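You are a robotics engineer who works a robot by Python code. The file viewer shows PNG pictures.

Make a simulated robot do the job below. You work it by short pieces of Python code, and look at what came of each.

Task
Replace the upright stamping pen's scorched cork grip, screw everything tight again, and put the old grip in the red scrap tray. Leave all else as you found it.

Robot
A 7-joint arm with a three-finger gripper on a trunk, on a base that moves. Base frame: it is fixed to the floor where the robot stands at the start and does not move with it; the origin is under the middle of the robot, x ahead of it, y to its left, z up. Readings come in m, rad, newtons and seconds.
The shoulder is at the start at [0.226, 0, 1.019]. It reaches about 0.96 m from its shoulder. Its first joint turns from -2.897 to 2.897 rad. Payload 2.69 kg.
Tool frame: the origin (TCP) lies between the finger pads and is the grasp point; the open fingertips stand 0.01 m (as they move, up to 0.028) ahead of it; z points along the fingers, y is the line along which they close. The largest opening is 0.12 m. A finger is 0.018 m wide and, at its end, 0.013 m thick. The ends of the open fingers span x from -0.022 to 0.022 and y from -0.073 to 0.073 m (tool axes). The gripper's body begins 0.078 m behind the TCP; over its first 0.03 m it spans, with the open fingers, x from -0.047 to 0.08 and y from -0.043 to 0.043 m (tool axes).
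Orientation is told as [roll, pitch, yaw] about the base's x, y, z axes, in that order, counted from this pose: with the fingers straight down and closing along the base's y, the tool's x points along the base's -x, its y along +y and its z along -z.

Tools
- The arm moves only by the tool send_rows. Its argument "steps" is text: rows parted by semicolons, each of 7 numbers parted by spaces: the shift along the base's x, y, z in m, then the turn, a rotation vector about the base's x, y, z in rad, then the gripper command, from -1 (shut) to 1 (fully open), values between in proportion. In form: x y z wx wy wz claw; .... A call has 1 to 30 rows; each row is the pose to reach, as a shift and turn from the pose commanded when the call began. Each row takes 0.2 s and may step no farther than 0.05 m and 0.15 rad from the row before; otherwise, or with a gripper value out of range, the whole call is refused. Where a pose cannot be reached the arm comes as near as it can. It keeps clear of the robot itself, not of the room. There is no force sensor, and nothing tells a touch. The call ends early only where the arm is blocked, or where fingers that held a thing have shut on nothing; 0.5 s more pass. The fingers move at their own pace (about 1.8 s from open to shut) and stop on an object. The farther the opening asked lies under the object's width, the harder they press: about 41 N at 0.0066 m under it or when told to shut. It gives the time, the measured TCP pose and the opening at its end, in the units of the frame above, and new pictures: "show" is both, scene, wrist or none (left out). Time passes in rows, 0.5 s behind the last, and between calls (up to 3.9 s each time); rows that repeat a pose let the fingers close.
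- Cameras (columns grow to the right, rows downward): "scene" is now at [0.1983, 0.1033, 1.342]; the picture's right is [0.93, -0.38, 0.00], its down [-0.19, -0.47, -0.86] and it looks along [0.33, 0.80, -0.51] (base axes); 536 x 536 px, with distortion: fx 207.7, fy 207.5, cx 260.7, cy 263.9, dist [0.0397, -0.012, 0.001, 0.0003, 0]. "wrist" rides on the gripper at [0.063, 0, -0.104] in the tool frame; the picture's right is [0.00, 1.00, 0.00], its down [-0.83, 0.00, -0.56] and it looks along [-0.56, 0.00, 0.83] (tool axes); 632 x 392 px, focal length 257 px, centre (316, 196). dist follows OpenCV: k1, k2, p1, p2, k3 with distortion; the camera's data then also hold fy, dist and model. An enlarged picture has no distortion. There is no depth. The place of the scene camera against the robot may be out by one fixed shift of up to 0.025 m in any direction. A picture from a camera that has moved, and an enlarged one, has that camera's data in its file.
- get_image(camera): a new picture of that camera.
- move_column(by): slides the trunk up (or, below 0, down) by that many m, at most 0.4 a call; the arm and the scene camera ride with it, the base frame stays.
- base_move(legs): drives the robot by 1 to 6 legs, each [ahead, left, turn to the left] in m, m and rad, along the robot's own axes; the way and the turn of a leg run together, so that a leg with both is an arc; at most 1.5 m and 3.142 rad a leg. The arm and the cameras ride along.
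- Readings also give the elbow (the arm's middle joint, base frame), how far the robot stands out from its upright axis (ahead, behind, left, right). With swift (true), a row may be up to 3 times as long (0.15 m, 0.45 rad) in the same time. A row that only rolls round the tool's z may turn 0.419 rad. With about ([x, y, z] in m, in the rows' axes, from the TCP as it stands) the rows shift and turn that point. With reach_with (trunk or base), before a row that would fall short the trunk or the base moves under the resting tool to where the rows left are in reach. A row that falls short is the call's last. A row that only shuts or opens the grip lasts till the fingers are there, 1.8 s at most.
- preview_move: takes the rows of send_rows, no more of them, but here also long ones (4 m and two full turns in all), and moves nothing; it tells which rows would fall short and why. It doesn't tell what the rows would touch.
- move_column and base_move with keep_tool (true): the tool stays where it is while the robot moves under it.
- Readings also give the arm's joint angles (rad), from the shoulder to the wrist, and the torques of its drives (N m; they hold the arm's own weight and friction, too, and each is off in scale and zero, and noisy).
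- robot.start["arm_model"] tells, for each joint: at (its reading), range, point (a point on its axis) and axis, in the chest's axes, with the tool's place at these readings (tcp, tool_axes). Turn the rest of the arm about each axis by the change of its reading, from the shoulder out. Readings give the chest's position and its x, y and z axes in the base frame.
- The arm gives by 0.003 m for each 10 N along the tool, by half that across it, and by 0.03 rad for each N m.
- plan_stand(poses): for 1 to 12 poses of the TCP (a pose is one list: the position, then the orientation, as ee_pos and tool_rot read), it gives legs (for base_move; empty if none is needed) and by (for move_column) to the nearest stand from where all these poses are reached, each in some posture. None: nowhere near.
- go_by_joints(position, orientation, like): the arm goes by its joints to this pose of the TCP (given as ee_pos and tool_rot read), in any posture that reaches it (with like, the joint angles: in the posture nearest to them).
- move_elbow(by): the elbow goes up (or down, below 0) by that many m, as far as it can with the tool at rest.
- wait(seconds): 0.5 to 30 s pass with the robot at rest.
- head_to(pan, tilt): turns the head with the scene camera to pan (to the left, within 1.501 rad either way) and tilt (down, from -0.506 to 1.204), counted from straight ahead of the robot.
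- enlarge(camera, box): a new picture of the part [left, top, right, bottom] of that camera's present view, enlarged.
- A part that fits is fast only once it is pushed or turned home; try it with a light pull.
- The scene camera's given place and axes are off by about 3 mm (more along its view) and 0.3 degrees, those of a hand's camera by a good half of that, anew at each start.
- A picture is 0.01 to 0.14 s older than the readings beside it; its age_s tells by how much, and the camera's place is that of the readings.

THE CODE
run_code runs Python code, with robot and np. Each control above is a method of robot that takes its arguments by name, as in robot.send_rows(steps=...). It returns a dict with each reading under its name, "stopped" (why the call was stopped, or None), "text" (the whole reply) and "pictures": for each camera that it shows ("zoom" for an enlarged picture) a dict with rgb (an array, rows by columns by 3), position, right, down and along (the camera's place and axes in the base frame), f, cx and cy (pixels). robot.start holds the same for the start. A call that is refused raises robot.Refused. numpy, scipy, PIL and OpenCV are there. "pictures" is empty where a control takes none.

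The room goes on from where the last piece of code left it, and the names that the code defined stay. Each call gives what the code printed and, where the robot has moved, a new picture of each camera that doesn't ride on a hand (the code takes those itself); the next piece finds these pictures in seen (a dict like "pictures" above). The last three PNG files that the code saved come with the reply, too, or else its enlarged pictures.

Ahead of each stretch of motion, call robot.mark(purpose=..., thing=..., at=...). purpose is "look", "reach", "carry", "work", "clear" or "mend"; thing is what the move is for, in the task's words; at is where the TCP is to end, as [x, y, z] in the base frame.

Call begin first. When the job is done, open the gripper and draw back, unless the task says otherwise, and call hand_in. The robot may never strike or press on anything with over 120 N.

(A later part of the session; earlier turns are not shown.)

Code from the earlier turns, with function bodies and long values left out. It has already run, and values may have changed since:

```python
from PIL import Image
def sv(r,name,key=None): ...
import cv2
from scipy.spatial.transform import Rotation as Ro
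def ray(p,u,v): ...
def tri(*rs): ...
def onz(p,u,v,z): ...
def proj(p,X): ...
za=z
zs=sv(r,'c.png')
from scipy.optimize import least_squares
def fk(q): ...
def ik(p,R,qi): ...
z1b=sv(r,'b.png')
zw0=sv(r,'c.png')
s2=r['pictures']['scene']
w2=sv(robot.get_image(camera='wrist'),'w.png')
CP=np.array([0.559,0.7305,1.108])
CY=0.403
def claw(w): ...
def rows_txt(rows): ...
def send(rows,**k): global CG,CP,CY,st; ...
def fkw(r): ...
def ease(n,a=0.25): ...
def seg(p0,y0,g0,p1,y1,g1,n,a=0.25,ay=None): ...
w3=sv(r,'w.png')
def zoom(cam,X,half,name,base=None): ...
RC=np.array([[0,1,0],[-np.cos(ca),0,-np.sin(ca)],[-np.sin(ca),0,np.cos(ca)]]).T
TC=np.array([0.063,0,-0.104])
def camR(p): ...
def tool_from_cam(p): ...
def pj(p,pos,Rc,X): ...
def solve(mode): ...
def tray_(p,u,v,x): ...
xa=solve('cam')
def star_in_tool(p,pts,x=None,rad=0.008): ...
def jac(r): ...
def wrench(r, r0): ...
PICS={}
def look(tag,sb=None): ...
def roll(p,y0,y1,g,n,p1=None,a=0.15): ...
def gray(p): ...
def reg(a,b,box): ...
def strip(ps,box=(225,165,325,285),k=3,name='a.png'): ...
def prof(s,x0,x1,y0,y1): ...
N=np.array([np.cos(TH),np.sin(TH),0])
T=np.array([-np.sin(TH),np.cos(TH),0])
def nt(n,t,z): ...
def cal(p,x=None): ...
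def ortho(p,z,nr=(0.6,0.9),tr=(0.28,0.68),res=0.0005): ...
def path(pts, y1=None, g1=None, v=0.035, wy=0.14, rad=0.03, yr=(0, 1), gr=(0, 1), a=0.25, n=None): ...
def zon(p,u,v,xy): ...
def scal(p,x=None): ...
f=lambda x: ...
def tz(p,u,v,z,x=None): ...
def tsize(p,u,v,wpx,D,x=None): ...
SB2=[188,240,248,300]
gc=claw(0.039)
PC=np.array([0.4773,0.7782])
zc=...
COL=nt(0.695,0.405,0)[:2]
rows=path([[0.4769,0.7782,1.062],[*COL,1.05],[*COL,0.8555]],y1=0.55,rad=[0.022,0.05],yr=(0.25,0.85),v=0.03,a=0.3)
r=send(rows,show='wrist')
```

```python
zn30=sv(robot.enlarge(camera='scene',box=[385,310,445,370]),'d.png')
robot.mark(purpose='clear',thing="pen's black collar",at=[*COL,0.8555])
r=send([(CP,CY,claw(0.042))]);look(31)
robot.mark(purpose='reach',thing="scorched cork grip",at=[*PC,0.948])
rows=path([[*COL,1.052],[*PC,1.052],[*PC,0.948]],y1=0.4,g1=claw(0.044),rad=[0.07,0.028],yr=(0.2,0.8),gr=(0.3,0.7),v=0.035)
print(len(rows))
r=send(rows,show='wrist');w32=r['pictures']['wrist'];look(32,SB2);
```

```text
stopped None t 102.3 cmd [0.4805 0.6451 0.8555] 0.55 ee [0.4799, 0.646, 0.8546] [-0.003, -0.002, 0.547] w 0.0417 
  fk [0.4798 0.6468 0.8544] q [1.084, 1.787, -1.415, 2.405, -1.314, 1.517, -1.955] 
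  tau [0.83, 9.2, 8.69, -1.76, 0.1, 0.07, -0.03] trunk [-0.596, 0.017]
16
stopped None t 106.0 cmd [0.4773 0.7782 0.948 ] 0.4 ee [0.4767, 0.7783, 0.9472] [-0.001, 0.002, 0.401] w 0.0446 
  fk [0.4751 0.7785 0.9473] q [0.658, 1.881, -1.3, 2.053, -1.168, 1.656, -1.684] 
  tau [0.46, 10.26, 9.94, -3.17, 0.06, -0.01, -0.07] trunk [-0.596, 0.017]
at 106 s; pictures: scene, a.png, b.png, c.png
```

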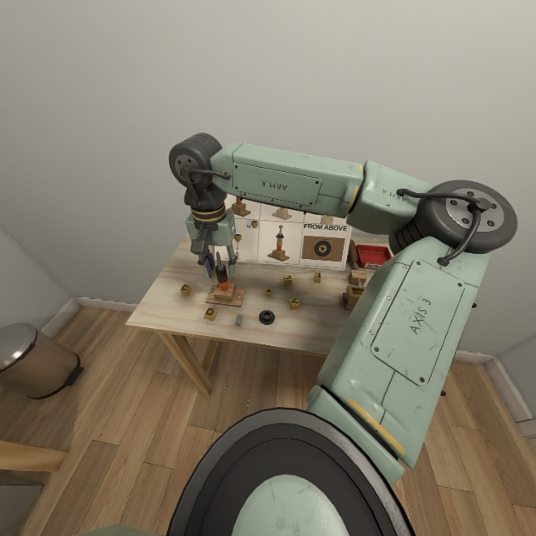

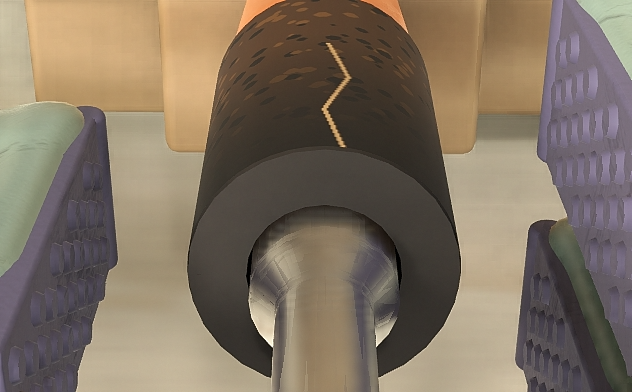

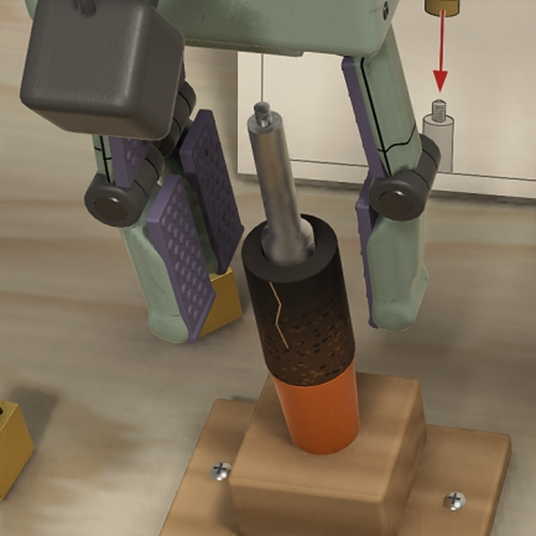

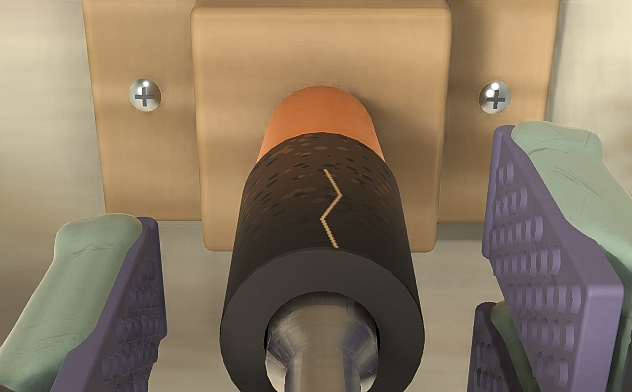

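```python
zt32=sv(robot.enlarge(camera='scene',box=[335,220,415,300]),'a.png')
Image.fromarray(w32['rgb']).save('b.png');Image.fromarray(zn30['rgb']).save('c.png')
def NT(X): return np.array([X@N,X@T,X[2]])
for a_,b_ in [((272,130),(256,177)),((313,81),(265,102)),((461,133),(428,85)),((427,196),(434,160))]:
    print(NT(onz(scal(zs),*a_,0.85)),NT(onz(scal(z1b),*b_,0.85)))
print('w2',[NT(onz(cal(w2),u,v,0.85)) for u,v in [(53,163),(103,163)]])
print('tri',tri(ray(cal(w2),53,163),ray(scal(zs),427,196),ray(scal(z1b),434,160)))
print('card',NT(onz(cal(w2),147,141,0.822)),NT(tri(ray(scal(za),412,107),ray(scal(s2),363,166))[0]))
print('handle',NT(onz(scal(z1b),236,140,0.875)))
```

```text
[0.9139 0.1429 0.85  ] [0.9186 0.1397 0.85  ]
[0.9961 0.1423 0.85  ] [1.0014 0.1422 0.85  ]
[1.0053 0.0449 0.85  ] [0.9961 0.0395 0.85  ]
[0.9161 0.0438 0.85  ] [0.9101 0.0352 0.85  ]
w2 [array([0.9218, 0.0417, 0.85  ]), array([0.9212, 0.1199, 0.85  ])]
tri (array([0.8326, 0.3984, 0.8451]), [0.002692318953445369, 0.004147065793697734, 0.003966939905831996])
card [0.8956 0.1825 0.822 ] [1.0377 0.1919 1.0903]
handle [0.9225 0.1428 0.875 ]
at 106 s; pictures: a.png, b.png, c.png
```

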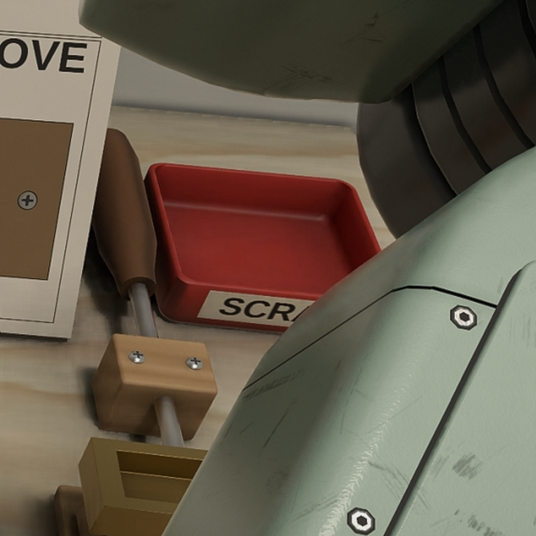

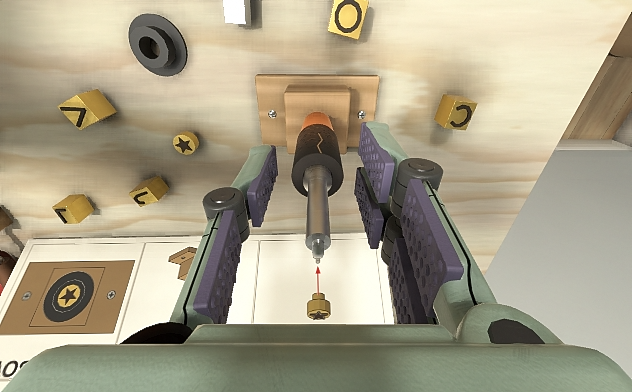

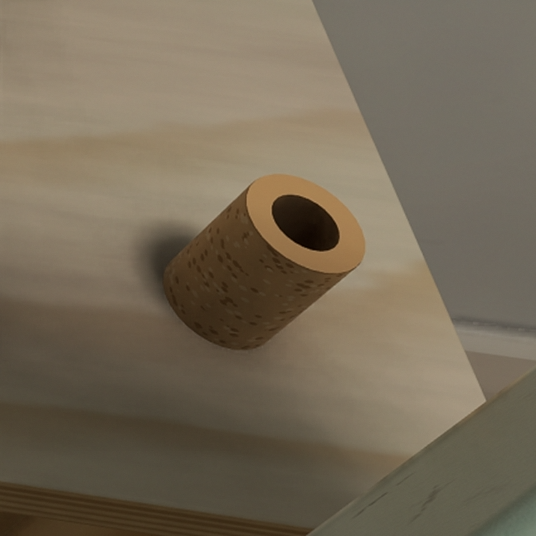

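```python
TR=nt(0.963,0.087,0)[:2];print(TR)
gk=claw(0.019)
robot.mark(purpose='reach',thing="scorched cork grip",at=[*PC,0.948])
r=send([(CP,CY,gk)]);print(wrench(r,PICS[32]['st']));look(33,SB2)
robot.mark(purpose='work',thing="scorched cork grip (pull off)",at=[*PC,0.963])
r=send(path([[*PC,0.963]],n=3));print(wrench(r,PICS[32]['st']));look(34,SB2)
rows=path([[*PC,1.085],nt(0.82,0.2,1.04),[*TR,0.97],[*TR,0.90]],y1=0.1,rad=[0.025,0.15,0.04],yr=(0.3,0.85),v=0.042,a=0.2)
print(len(rows));print(robot.preview_move(steps=rows_txt(rows))['text'])
```

```text
[0.8517 0.4577]
stopped None t 107.1 cmd [0.4773 0.7782 0.948 ] 0.4 ee [0.4767, 0.7786, 0.9472] [-0.006, 0.001, 0.4] w 0.025 
  fk [0.4751 0.7786 0.9472] q [0.654, 1.883, -1.302, 2.051, -1.168, 1.66, -1.682] 
  tau [0.34, 10.04, 10.79, -2.74, 0.2, -0.73, -0.05] trunk [-0.596, 0.017]
[-1.28  2.28  0.43 -0.03]
stopped None t 108.0 cmd [0.4773 0.7782 0.963 ] 0.4 ee [0.4776, 0.7776, 0.9625] [-0.003, 0.002, 0.403] w 0.025 
  fk [0.476  0.7785 0.9626] q [0.656, 1.897, -1.274, 2.028, -1.141, 1.681, -1.693] 
  tau [0.38, 10.7, 9.88, -3.5, -0.05, -0.14, -0.07] trunk [-0.596, 0.017]
[ 0.41  0.63  0.36 -0.  ]
21
every row is in reach
at 108 s; pictures: scene, a.png, b.png, c.png
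```

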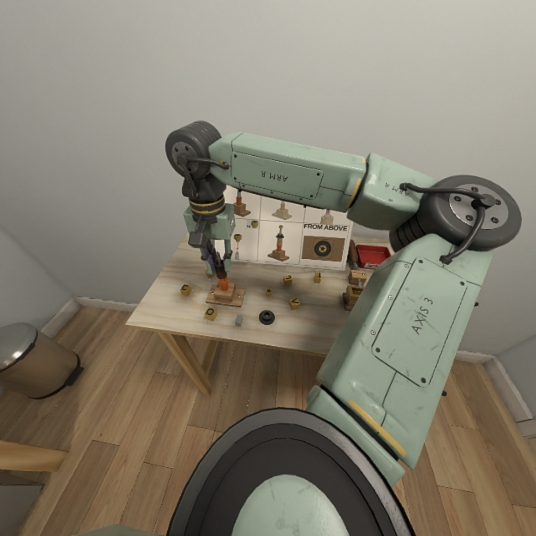

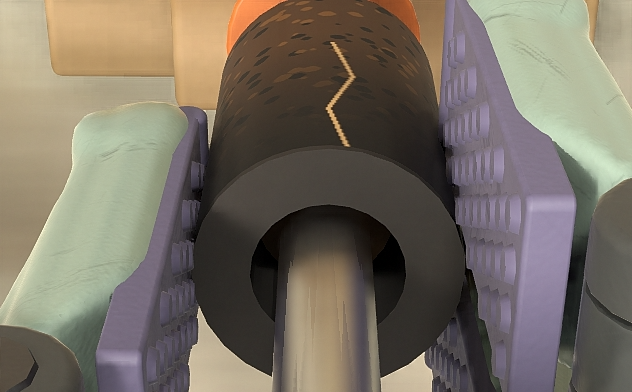

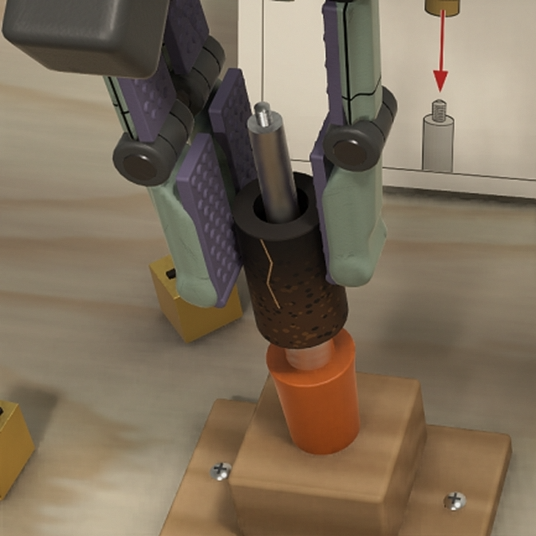

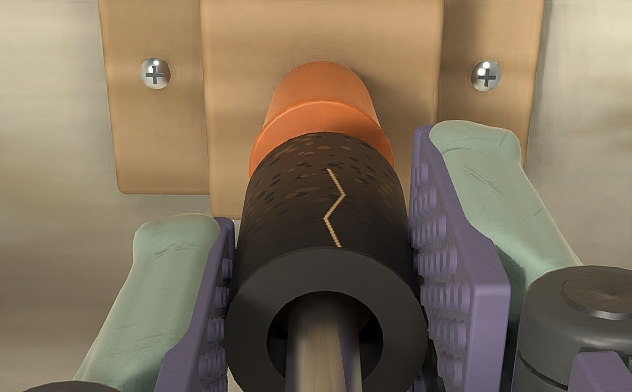

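```python
def best_path(pts,xy,ns,**k):
    best=None
    for n in ns:
        rows=path(pts,n=n,**k);zt=max([x[0][2] for x in rows if np.linalg.norm(x[0][:2]-xy)<0.0006])
        if best is None or zt>best[0]:best=(zt,rows)
    print('straight to',best[0],len(best[1]));return best[1]
rows=best_path([[*PC,1.095],nt(0.82,0.2,1.04),[*TR,0.97],[*TR,0.895]],PC,range(21,26),y1=0.1,rad=[0.025,0.15,0.04],yr=(0.3,0.85),a=0.25)
robot.mark(purpose='carry',thing="scorched cork grip to the red scrap tray",at=[*TR,0.875])
r=send(rows,show='wrist');look(35,[335,220,415,300]);w35=sv(r,'a.png')
```

```text
straight to 1.0727300502538755 25
stopped None t 113.3 cmd [0.8517 0.4577 0.895 ] 0.1 ee [0.8518, 0.4594, 0.8942] [0.003, -0.002, 0.102] w 0.025 
  fk [0.8508 0.4596 0.8959] q [0.993, 1.73, -1.499, 1.098, -1.457, 1.703, -2.721] 
  tau [1.38, 17.25, 9.67, 0.24, -0.02, -0.04, 0.04] trunk [-0.596, 0.017]
at 113 s; pictures: scene, b.png, c.png, a.png
```

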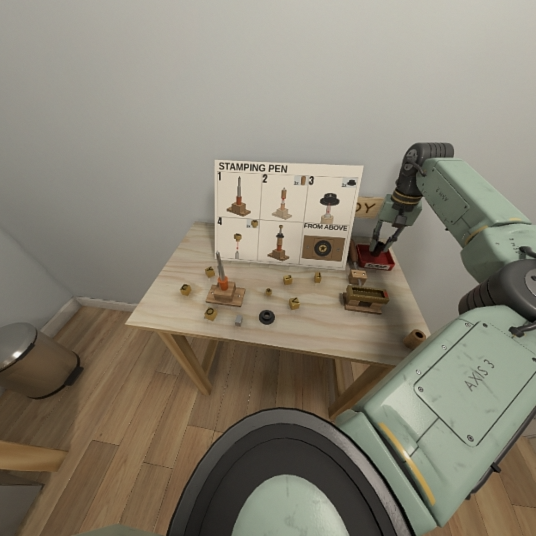

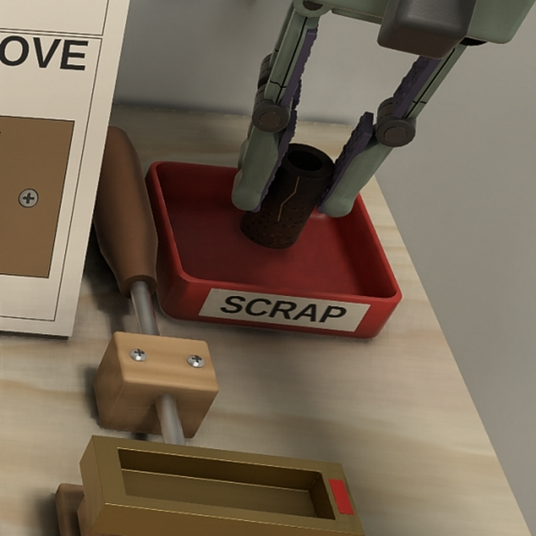

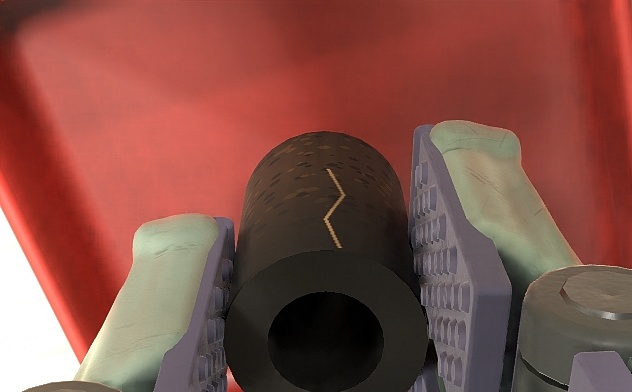

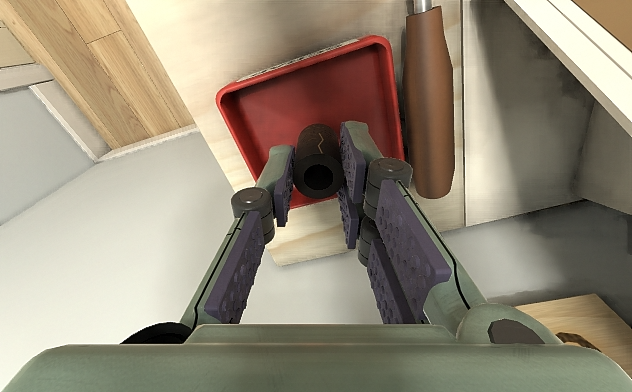

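```python
r=send(path([[*TR,0.874]],n=4));print(wrench(r,PICS[35]['st']));look(36,[335,220,415,300])
zp36=sv(robot.enlarge(camera='scene',box=[195,245,260,310]),'a.png')
print(tri(ray(cal(zw0),355,217),ray(cal(w3),392,303)))
print(tri(ray(cal(zw0),355,217),ray(scal(zn30),305,223)))
print(onz(cal(zw0),355,217,0.865),onz(scal(zn30),305,223,0.865))
```

```text
stopped None t 114.5 cmd [0.8517 0.4577 0.874 ] 0.1 ee [0.8525, 0.4574, 0.8748] [-0.001, -0.006, 0.1] w 0.025 
  fk [0.8517 0.4587 0.8776] q [1.0, 1.705, -1.513, 1.115, -1.475, 1.676, -2.716] 
  tau [0.85, 15.51, 8.27, -0.12, 0.09, 0.21, -0.09] trunk [-0.596, 0.017]
[-0.89 -0.08 -3.22  0.12]
(array([0.5996, 0.3292, 0.8641]), [0.0009561091876452567, 0.0009561091876450222])
(array([0.5981, 0.3259, 0.8681]), [0.0004847282136413172, 0.0004847282136412519])
[0.5986 0.3284 0.865 ] [0.6002 0.3245 0.865 ]
at 115 s; pictures: scene, b.png, c.png, a.png
```

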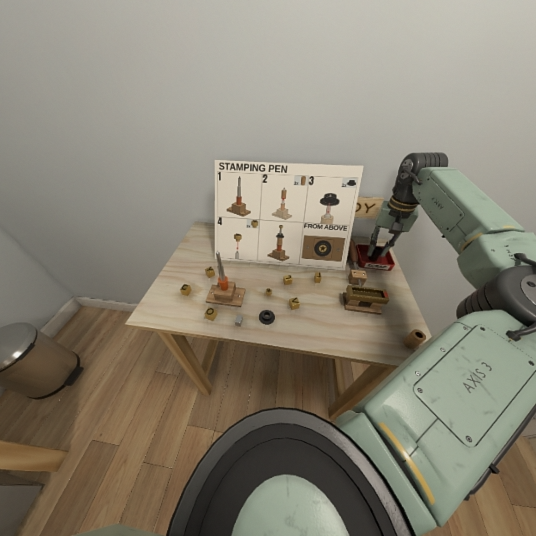

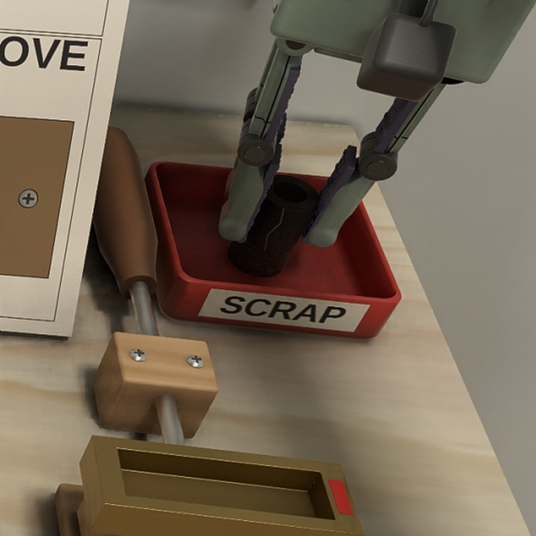

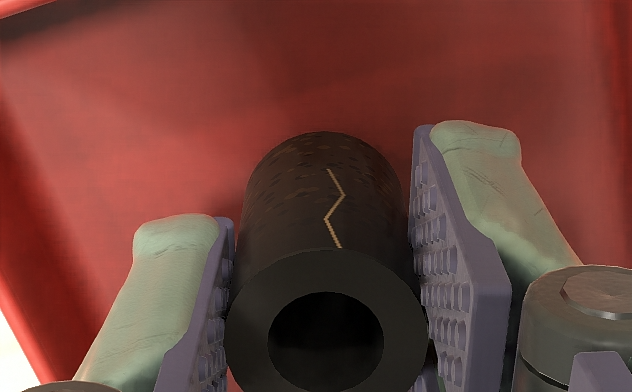

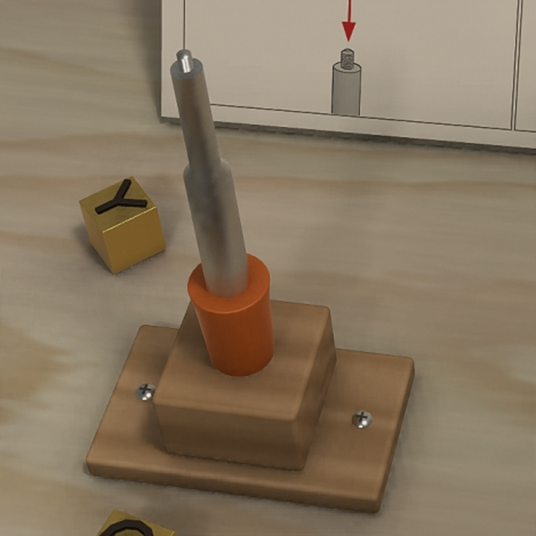

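```python
NC=np.array([0.599,0.328])
robot.mark(purpose='clear',thing="scorched cork grip",at=[*TR,0.875])
r=send([(CP+[0,0,0.001],CY,gk),(CP+[0,0,0.001],CY,claw(0.041))])
robot.mark(purpose='reach',thing="new cork grip",at=[*NC,0.874])
rows=path([[*TR,0.975],[*NC,0.975],[*NC,0.905]],y1=-0.15,g1=claw(0.05),rad=[0.05,0.05],yr=(0.25,0.85),gr=(0.3,0.7),v=0.038)
r=send(rows,show='wrist');look(37,[335,220,455,340]);w37=r['pictures']['wrist']
```

```text
stopped None t 115.4 cmd [0.8517 0.4577 0.875 ] 0.1 ee [0.8506, 0.4587, 0.875] [0.0, 0.003, 0.101] w 0.0409 
  fk [0.8509 0.4593 0.8759] q [0.995, 1.705, -1.517, 1.11, -1.473, 1.682, -2.716] 
  tau [0.76, 17.44, 9.91, -0.01, 0.12, 0.04, -0.06] trunk [-0.596, 0.017]
stopped None t 118.7 cmd [0.599 0.328 0.905] -0.15 ee [0.5996, 0.3283, 0.9042] [-0.003, 0.004, -0.147] w 0.0502 
  fk [0.5993 0.3283 0.9045] q [1.824, 1.766, -1.363, 2.046, -1.299, 1.665, -2.337] 
  tau [1.21, 11.11, 10.62, -1.45, 0.0, -0.02, 0.03] trunk [-0.596, 0.017]
at 119 s; pictures: scene, a.png, b.png, c.png
```

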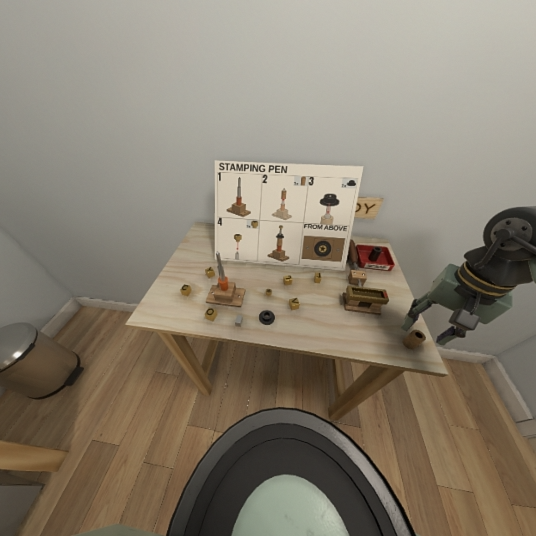

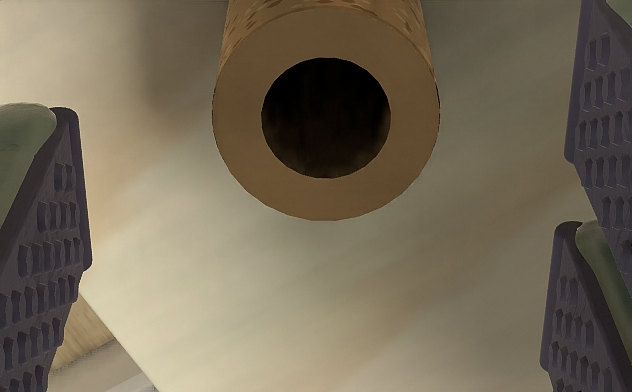

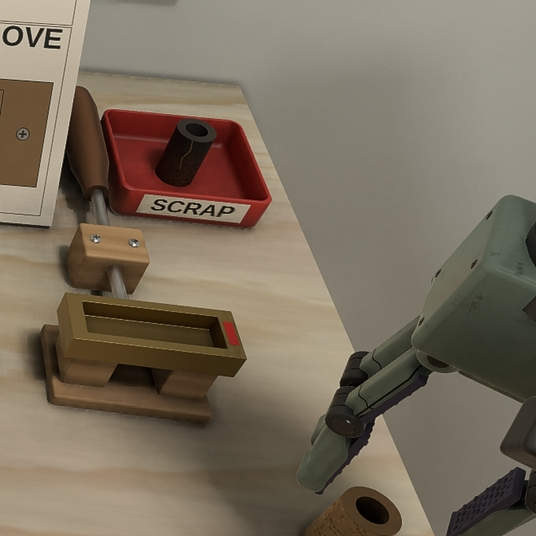

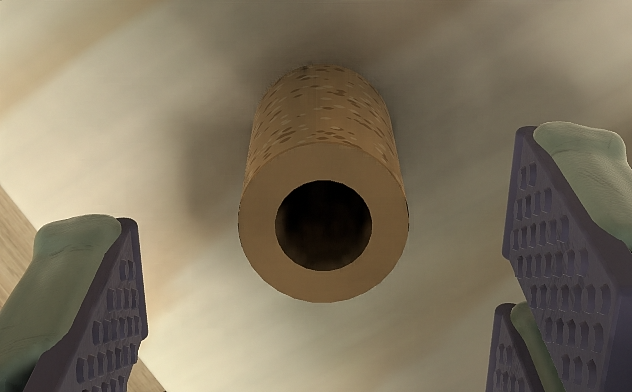

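```python
from scipy.ndimage import map_coordinates,gaussian_filter
def pjt(p,X): return pj(p,TC+xa[6:9],Ro.from_rotvec(xa[9:12]).as_matrix()@RC,X)
def fitcirc(p,c0,radii,fixz=False,arc=(0,360),rng=(12,5,3),draw=None,freer=False):
    im=gaussian_filter(p['rgb'].astype(float)**0.6,(0.8,0.8,0));c=np.array(c0,float);an=np.radians(np.linspace(*arc,90,endpoint=False))
    U=np.c_[np.cos(an),np.sin(an),0*an];radii=list(radii)
    for R_ in rng:
        E=[]
        for j,r_ in enumerate(radii):
            P=pjt(p,c+U*r_);Tn=pjt(p,c+U*r_+np.cross([0,0,1],U)*1e-5)-P;Nn=np.c_[Tn[:,1],-Tn[:,0]];Nn/=np.linalg.norm(Nn,axis=1)[:,None]
            s=np.arange(-R_,R_+.01,.25)
            for i in range(len(an)):
                Q=P[i]+s[:,None]*Nn[i]
                if Q.min()<1 or Q[:,0].max()>630 or Q[:,1].max()>390: continue
                v=np.stack([map_coordinates(im[...,k],[Q[:,1],Q[:,0]],order=1) for k in range(3)],1)
                g=gaussian_filter(np.linalg.norm(np.gradient(v,axis=0),axis=1),2);E.append((j,i,Q[g.argmax()],Nn[i]))
        def f(x):
            cc=np.r_[x[:2],c[2] if fixz else x[2]];rr=np.array(radii)+(np.r_[0,x[3]][:len(radii)] if freer else 0)
            return np.r_[[(pjt(p,cc+U[i]*rr[j])[0]-q)@n for j,i,q,n in E],x[3]*1e-2,(x[2]-c[2])*1e-2]
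        so=least_squares(f,np.r_[c,0],loss='cauchy',f_scale=0.7,x_scale=0.001);c=np.r_[so.x[:2],c[2] if fixz else so.x[2]]
        if freer: radii[1]+=so.x[3]
    if draw:
        o=p['rgb'].copy()
        for r_ in radii:
            for u,v in pjt(p,c+U*r_): cv2.circle(o,(int(round(u)),int(round(v))),1,(0,255,0),-1)
        Image.fromarray(o).save(draw)
    return c*1000,np.array(radii)*1000,round(float((abs(so.fun)<1).mean()),2)
print('old free',fitcirc(PICS[32]['w'],[0,0.0004,0.0065],[0.0125,0.0071],freer=True,draw='a.png'))
print('old held',fitcirc(PICS[34]['w'],[0,0.0008,0.0065],[0.0125,0.0071],freer=True,draw='b.png'))
print('new',fitcirc(PICS[37]['w'],[0.0005,0.001,0.04],[0.0125,0.0071],freer=True,draw='c.png'))
```

```text
old free (array([1.0364, 0.257 , 3.5912]), array([12.5  ,  7.136]), 0.71)
old held (array([1.1402, 0.6173, 3.4787]), array([12.5   ,  7.1361]), 0.82)
new (array([ 3.5065,  0.6123, 33.7224]), array([12.5   ,  7.0873]), 0.84)
at 119 s; pictures: a.png, b.png, c.png
```

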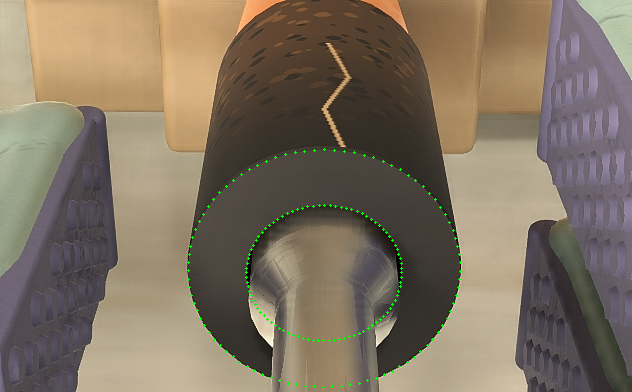

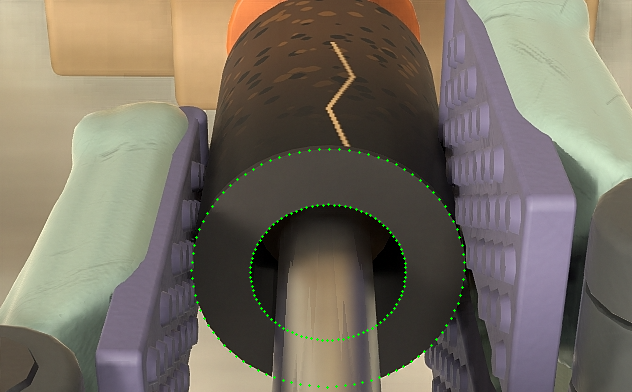

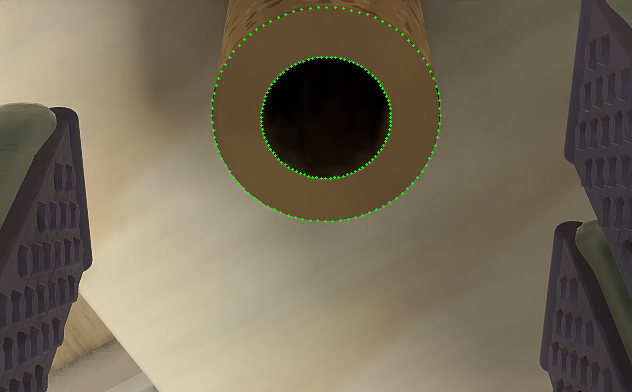

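```python
def tool2w(dx,dy,yaw=None):
    y=CY if yaw is None else yaw
    return np.array([-np.cos(y)*dx-np.sin(y)*dy,-np.sin(y)*dx+np.cos(y)*dy])
NC2=NC+tool2w(0.0025,0)
robot.mark(purpose='reach',thing="new cork grip",at=[*NC2,0.874])
rows=path([[*NC2,0.874]],g1=claw(0.038),n=4)
r=send(rows+[(rows[-1][0],CY,gk)]);look(38,[375,295,455,375])
print('new held',fitcirc(PICS[38]['w'],[0.001,0.0006,0.0035],[0.0125,0.0071],freer=True,draw='a.png'))
```

```text
stopped None t 121.0 cmd [0.5965 0.3284 0.874 ] -0.15 ee [0.5962, 0.3294, 0.8741] [-0.003, 0.004, -0.147] w 0.025 
  fk [0.5966 0.3287 0.8742] q [1.831, 1.73, -1.419, 2.08, -1.356, 1.628, -2.325] 
  tau [0.76, 11.25, 10.44, -1.21, 0.09, 0.07, -0.04] trunk [-0.596, 0.017]
new held (array([0.6049, 0.5157, 4.685 ]), array([12.5   ,  7.1281]), 0.94)
at 121 s; pictures: scene, b.png, c.png, a.png
```

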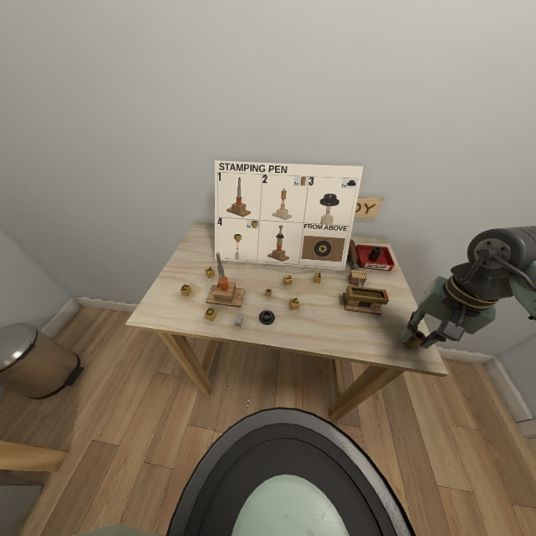

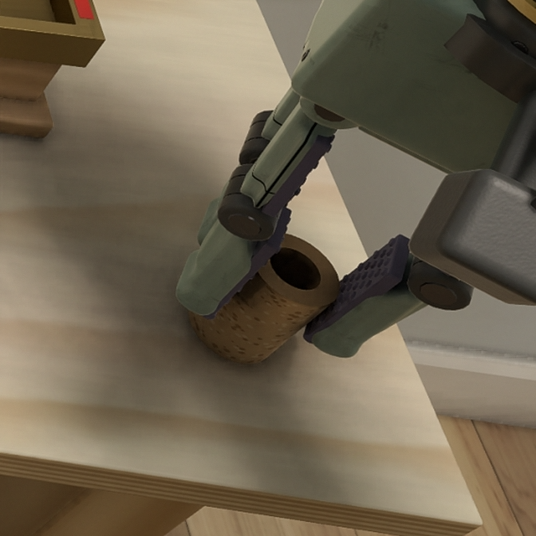

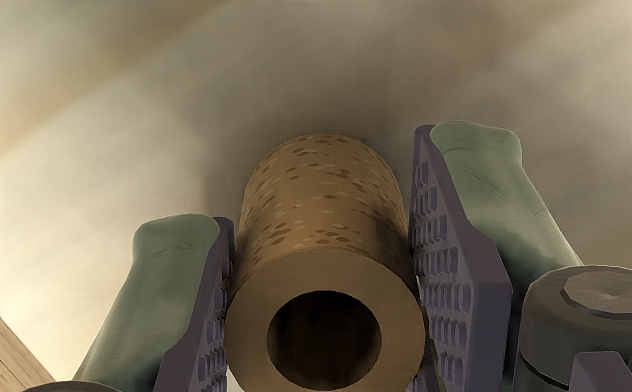

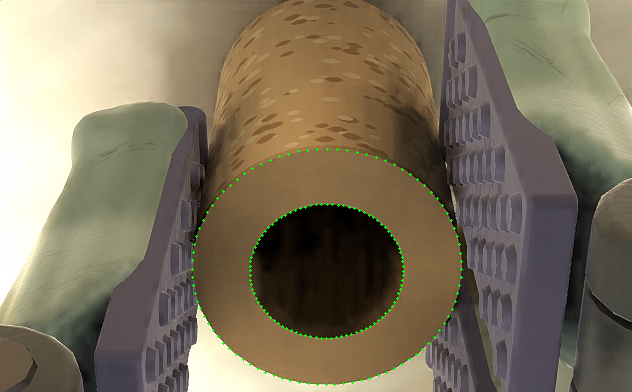

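```python
robot.mark(purpose='carry',thing="new cork grip onto the pen",at=[*PC,0.948])
PN=np.array([0.4772,0.778])
rows=path([[*NC2,0.99],nt(0.72,0.35,1.085),[*PN,1.09],[*PN,1.056]],y1=0.4,rad=[0.08,0.08,0.03],yr=(0.15,0.8),v=0.04)
print(len(rows))
SB3=[180,215,250,285]
r=send(rows);look(39,SB3)
def pen_in_tool(p,init):
    # the two screws of the holder, symmetric about the pen
    return [tz(p,u,v,z_) for (u,v,z_) in init]
```

```text
20
stopped None t 125.5 cmd [0.4772 0.778  1.056 ] 0.4 ee [0.4778, 0.7782, 1.057] [0.002, 0.003, 0.405] w 0.025 
  fk [0.4777 0.778  1.0577] q [0.635, 2.002, -1.129, 1.866, -1.011, 1.822, -1.738] 
  tau [0.89, 10.68, 9.3, -4.04, 0.13, 0.06, 0.01] trunk [-0.596, 0.017]
at 125 s; pictures: scene, a.png, b.png, c.png
```

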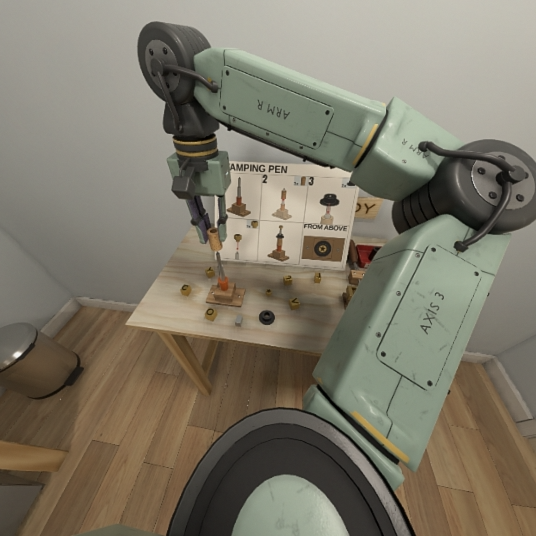

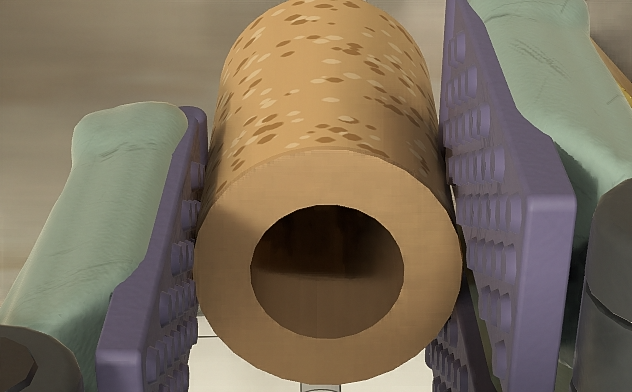

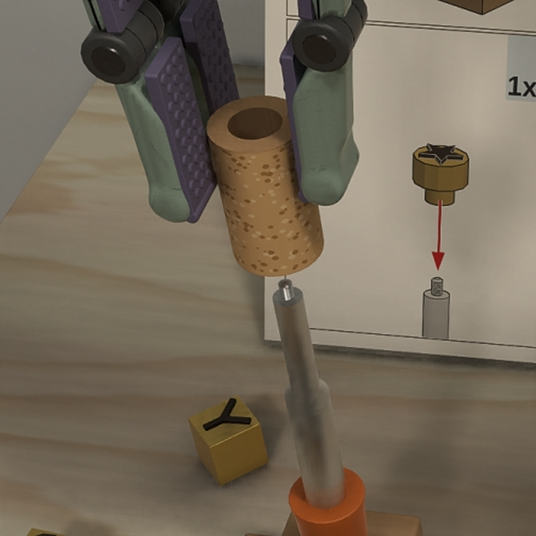

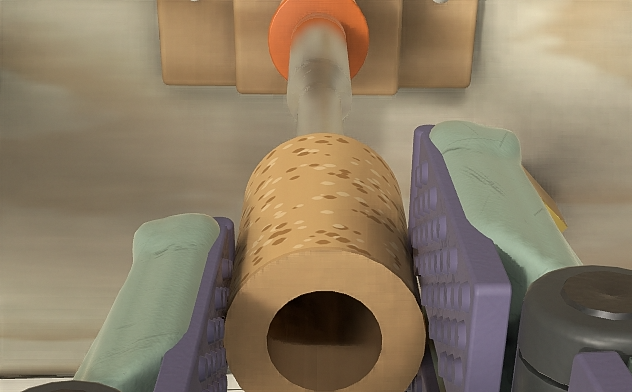

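```python
zz=robot.enlarge(camera='wrist',box=[256,60,376,135])['pictures']['zoom']
c,_,ok=fitcirc(zz,[0,0.0,0.163],[0.0128],fixz=True,arc=(-130,130),draw='d.png');print('seat',c,ok)
assert np.hypot(c[0]+1,c[1]-0.5)<2.3
r=send(path([[0.477,0.778,0.987]],n=8));F=wrench(r,PICS[34]['st']);print(F);look(40,SB2)
if F[2]>-8 and not r['stopped']:
    robot.mark(purpose='work',thing="new cork grip (press home)",at=[0.477,0.778,0.9455])
    r=send(path([[0.477,0.778,0.9455]],n=6));F=wrench(r,PICS[32]['st']);print(F);look(41,SB2)
```

```text
seat [ -1.0577   0.281  163.    ] 0.87
stopped None t 127.4 cmd [0.477 0.778 0.987] 0.4 ee [0.4765, 0.7776, 0.9881] [-0.002, 0.003, 0.404] w 0.025 
  fk [0.4762 0.7782 0.9882] q [0.646, 1.916, -1.227, 1.993, -1.108, 1.726, -1.698] 
  tau [0.5, 9.86, 9.96, -3.3, -0.11, -0.83, -0.02] trunk [-0.596, 0.017]
[-0.31  2.48 -1.77 -0.06]
stopped None t 128.9 cmd [0.477  0.778  0.9455] 0.4 ee [0.4761, 0.779, 0.9488] [0.002, 0.0, 0.404] w 0.025 
  fk [0.4762 0.7772 0.9487] q [0.656, 1.866, -1.292, 2.054, -1.176, 1.669, -1.681] 
  tau [0.21, 9.33, 7.22, -1.37, 0.24, -0.16, 0.02] trunk [-0.596, 0.017]
[-1.14  0.15 -7.86 -0.08]
at 129 s; pictures: scene, a.png, b.png, c.png
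```

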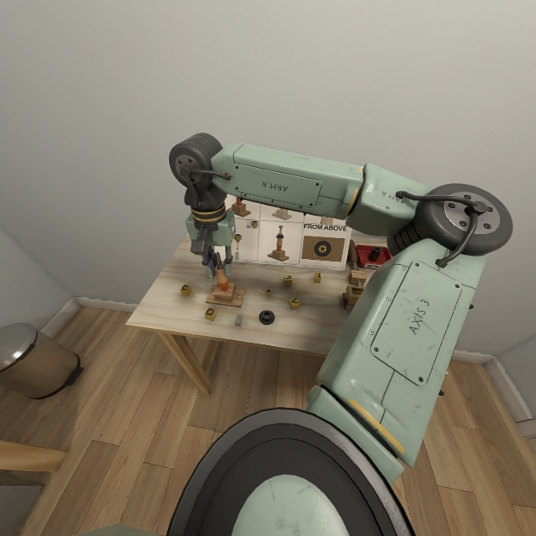

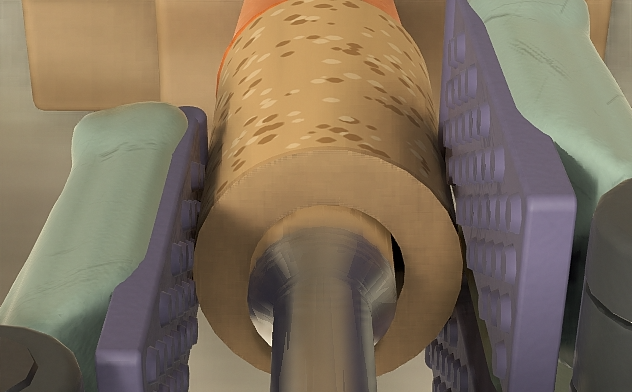

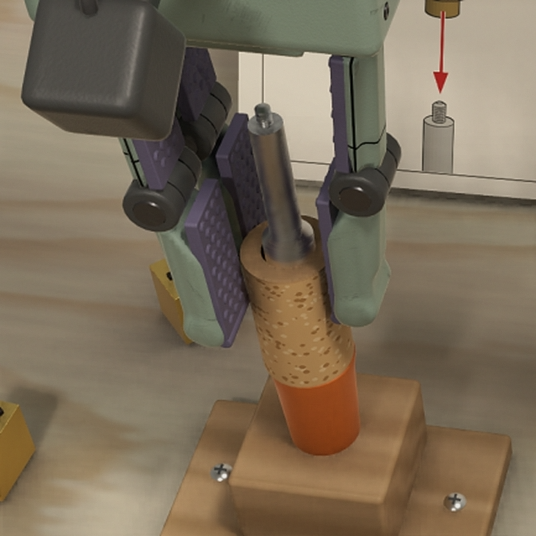

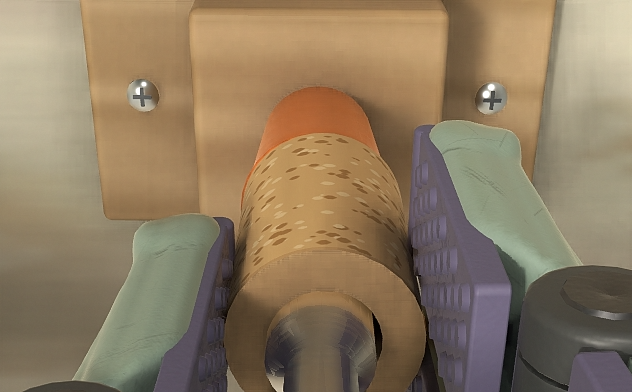

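```python
p=np.array([0.477,0.778,0.948])
robot.mark(purpose='clear',thing="new cork grip",at=list(p))
r=send([(p,CY,gk),(p,CY,claw(0.043))])
robot.mark(purpose='reach',thing="pen's black collar",at=[*COL,0.8555])
rows=best_path([[*p[:2],1.055],[*COL,1.045],[*COL,0.8555]],p[:2],range(17,20),y1=0.55,rad=[0.025,0.06],yr=(0.3,0.8),a=0.3)
r=send(rows);look(42,[195,240,295,340])
for k in (29,30,31,42): print(k,fitcirc(PICS[k]['w'],[0,0.0006,0.017],[0.0072],fixz=True))
```

```text
stopped None t 129.8 cmd [0.477 0.778 0.948] 0.4 ee [0.4769, 0.7784, 0.9478] [0.002, 0.001, 0.404] w 0.0426 
  fk [0.4762 0.7777 0.9479] q [0.656, 1.866, -1.292, 2.056, -1.178, 1.667, -1.681] 
  tau [0.78, 10.66, 10.04, -3.03, 0.11, 0.06, -0.03] trunk [-0.596, 0.017]
straight to 1.0301406445133479 17
stopped None t 133.6 cmd [0.4805 0.6451 0.8555] 0.55 ee [0.4801, 0.6456, 0.8546] [-0.004, 0.003, 0.552] w 0.0426 
  fk [0.4799 0.6455 0.8547] q [1.077, 1.738, -1.398, 2.403, -1.328, 1.566, -1.95] 
  tau [1.16, 8.97, 8.86, -1.23, 0.03, -0.02, -0.08] trunk [-0.596, 0.017]
29 (array([-0.4987,  0.4425, 17.    ]), array([7.2]), 0.73)
30 (array([-0.5648,  0.4843, 17.    ]), array([7.2]), 0.84)
31 (array([ 0.0011,  0.297 , 17.    ]), array([7.2]), 0.91)
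42 (array([-0.9682,  0.8254, 17.    ]), array([7.2]), 0.92)
at 134 s; pictures: scene, a.png, b.png, c.png
```

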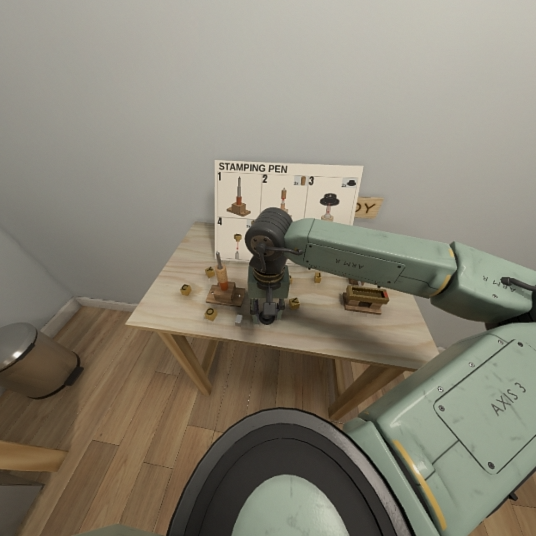

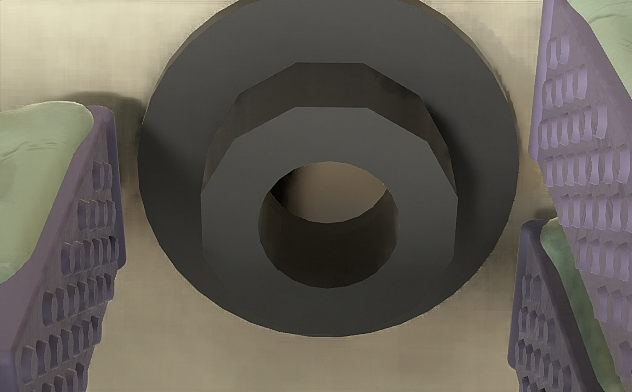

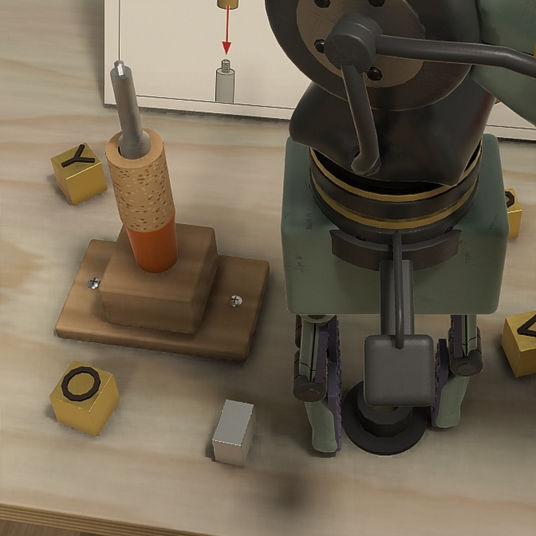

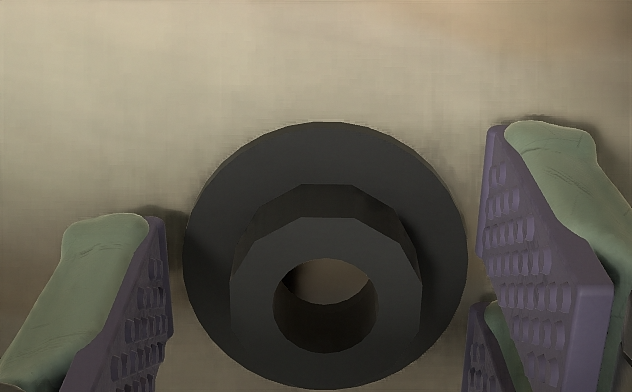

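```python
r=send([(CP,CY,-1)]);look(43)
robot.mark(purpose='carry',thing="pen's black collar onto the pen",at=[0.477,0.778,0.977])
PN=np.array([0.4769,0.778])
rows=path([[*COL,1.06],[*PN,1.068],[*PN,1.036]],y1=1.58,rad=[0.07,0.025],yr=(0.2,0.9),v=0.038)
r=send(rows);look(44,SB3)
print('collar',fitcirc(PICS[44]['w'],[0,0.0006,0.017],[0.0072],fixz=True))
zz=robot.enlarge(camera='wrist',box=[256,70,376,145])['pictures']['zoom']
print('cork top',fitcirc(zz,[-0.001,0.0005,0.0078+fkw(r)[0][2]-0.9473],[0.013],fixz=True,arc=(-100,100),draw='a.png'))
```

```text
stopped None t 134.6 cmd [0.4805 0.6451 0.8555] 0.55 ee [0.4801, 0.6455, 0.8547] [-0.004, 0.003, 0.552] w 0.026 
  fk [0.4802 0.6449 0.8547] q [1.079, 1.738, -1.398, 2.403, -1.328, 1.566, -1.95] 
  tau [0.9, 9.13, 8.65, -1.67, 0.06, 0.04, -0.04] trunk [-0.596, 0.017]
stopped None t 137.5 cmd [0.4769 0.778  1.036 ] 1.58 ee [0.4762, 0.7796, 1.0355] [-0.006, -0.001, 1.576] w 0.026 
  fk [0.4776 0.7789 1.0353] q [0.59, 1.881, -1.096, 1.911, -1.103, 1.887, -2.843] 
  tau [1.15, 10.55, 9.58, -3.24, 0.16, 0.09, 0.0] trunk [-0.596, 0.017]
collar (array([-0.8993,  0.3798, 17.    ]), array([7.2]), 0.97)
cork top (array([-0.671 ,  0.9616, 95.7904]), array([13.]), 0.95)
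at 137 s; pictures: scene, b.png, c.png, a.png
```

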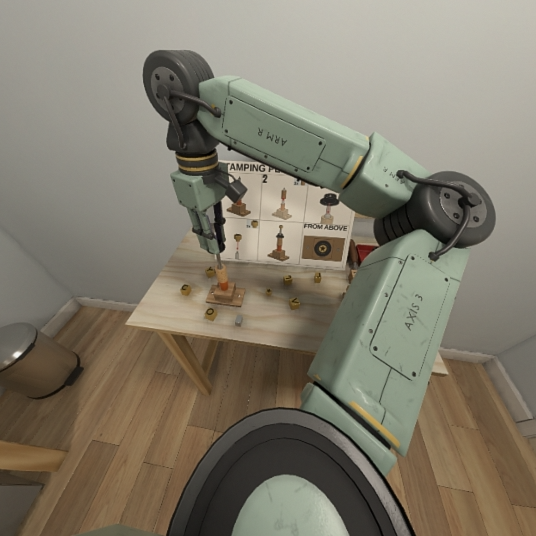

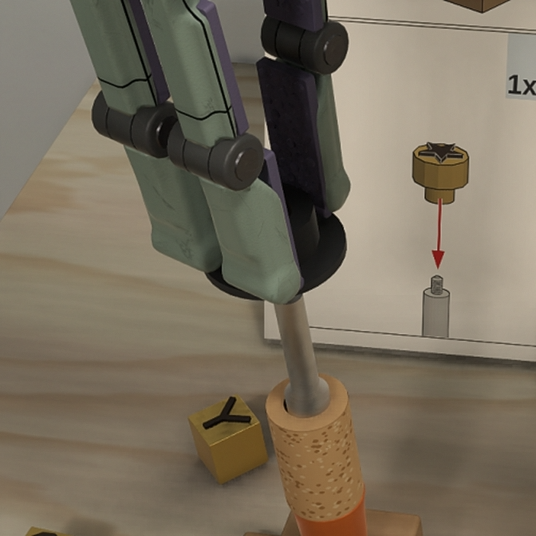

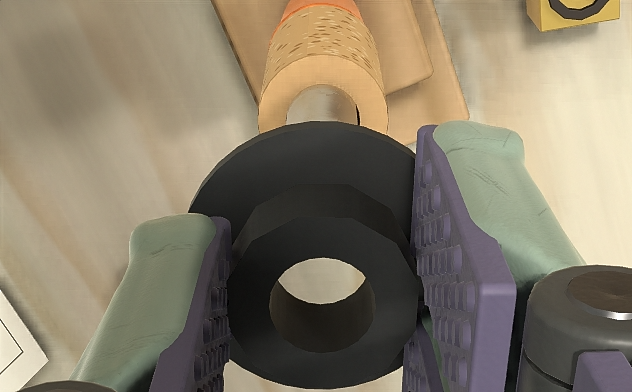

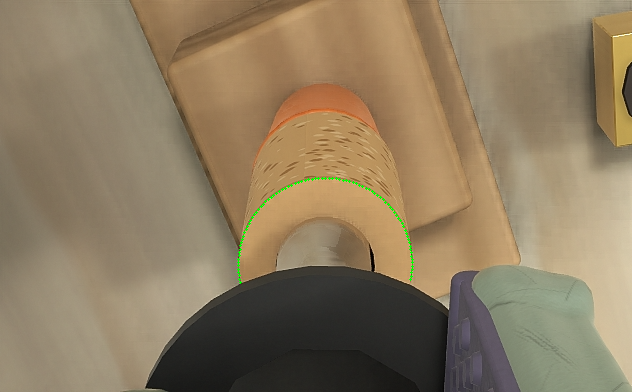

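```python
r=send(path([[*PN,0.975]],n=8));F=wrench(r,PICS[29]['st']);print(F);look(45,SB2);
```

```text
stopped None t 139.4 cmd [0.4769 0.778  0.975 ] 1.58 ee [0.4774, 0.7784, 0.9782] [-0.006, 0.0, 1.578] w 0.026 
  fk [0.4772 0.7775 0.9784] q [0.609, 1.799, -1.178, 2.011, -1.19, 1.819, -2.824] 
  tau [-0.88, 9.95, 6.65, -1.08, 0.43, -0.8, -0.11] trunk [-0.596, 0.017]
[-2.2   3.09 -8.65  0.09]
at 139 s; pictures: scene, a.png, b.png, c.png
```

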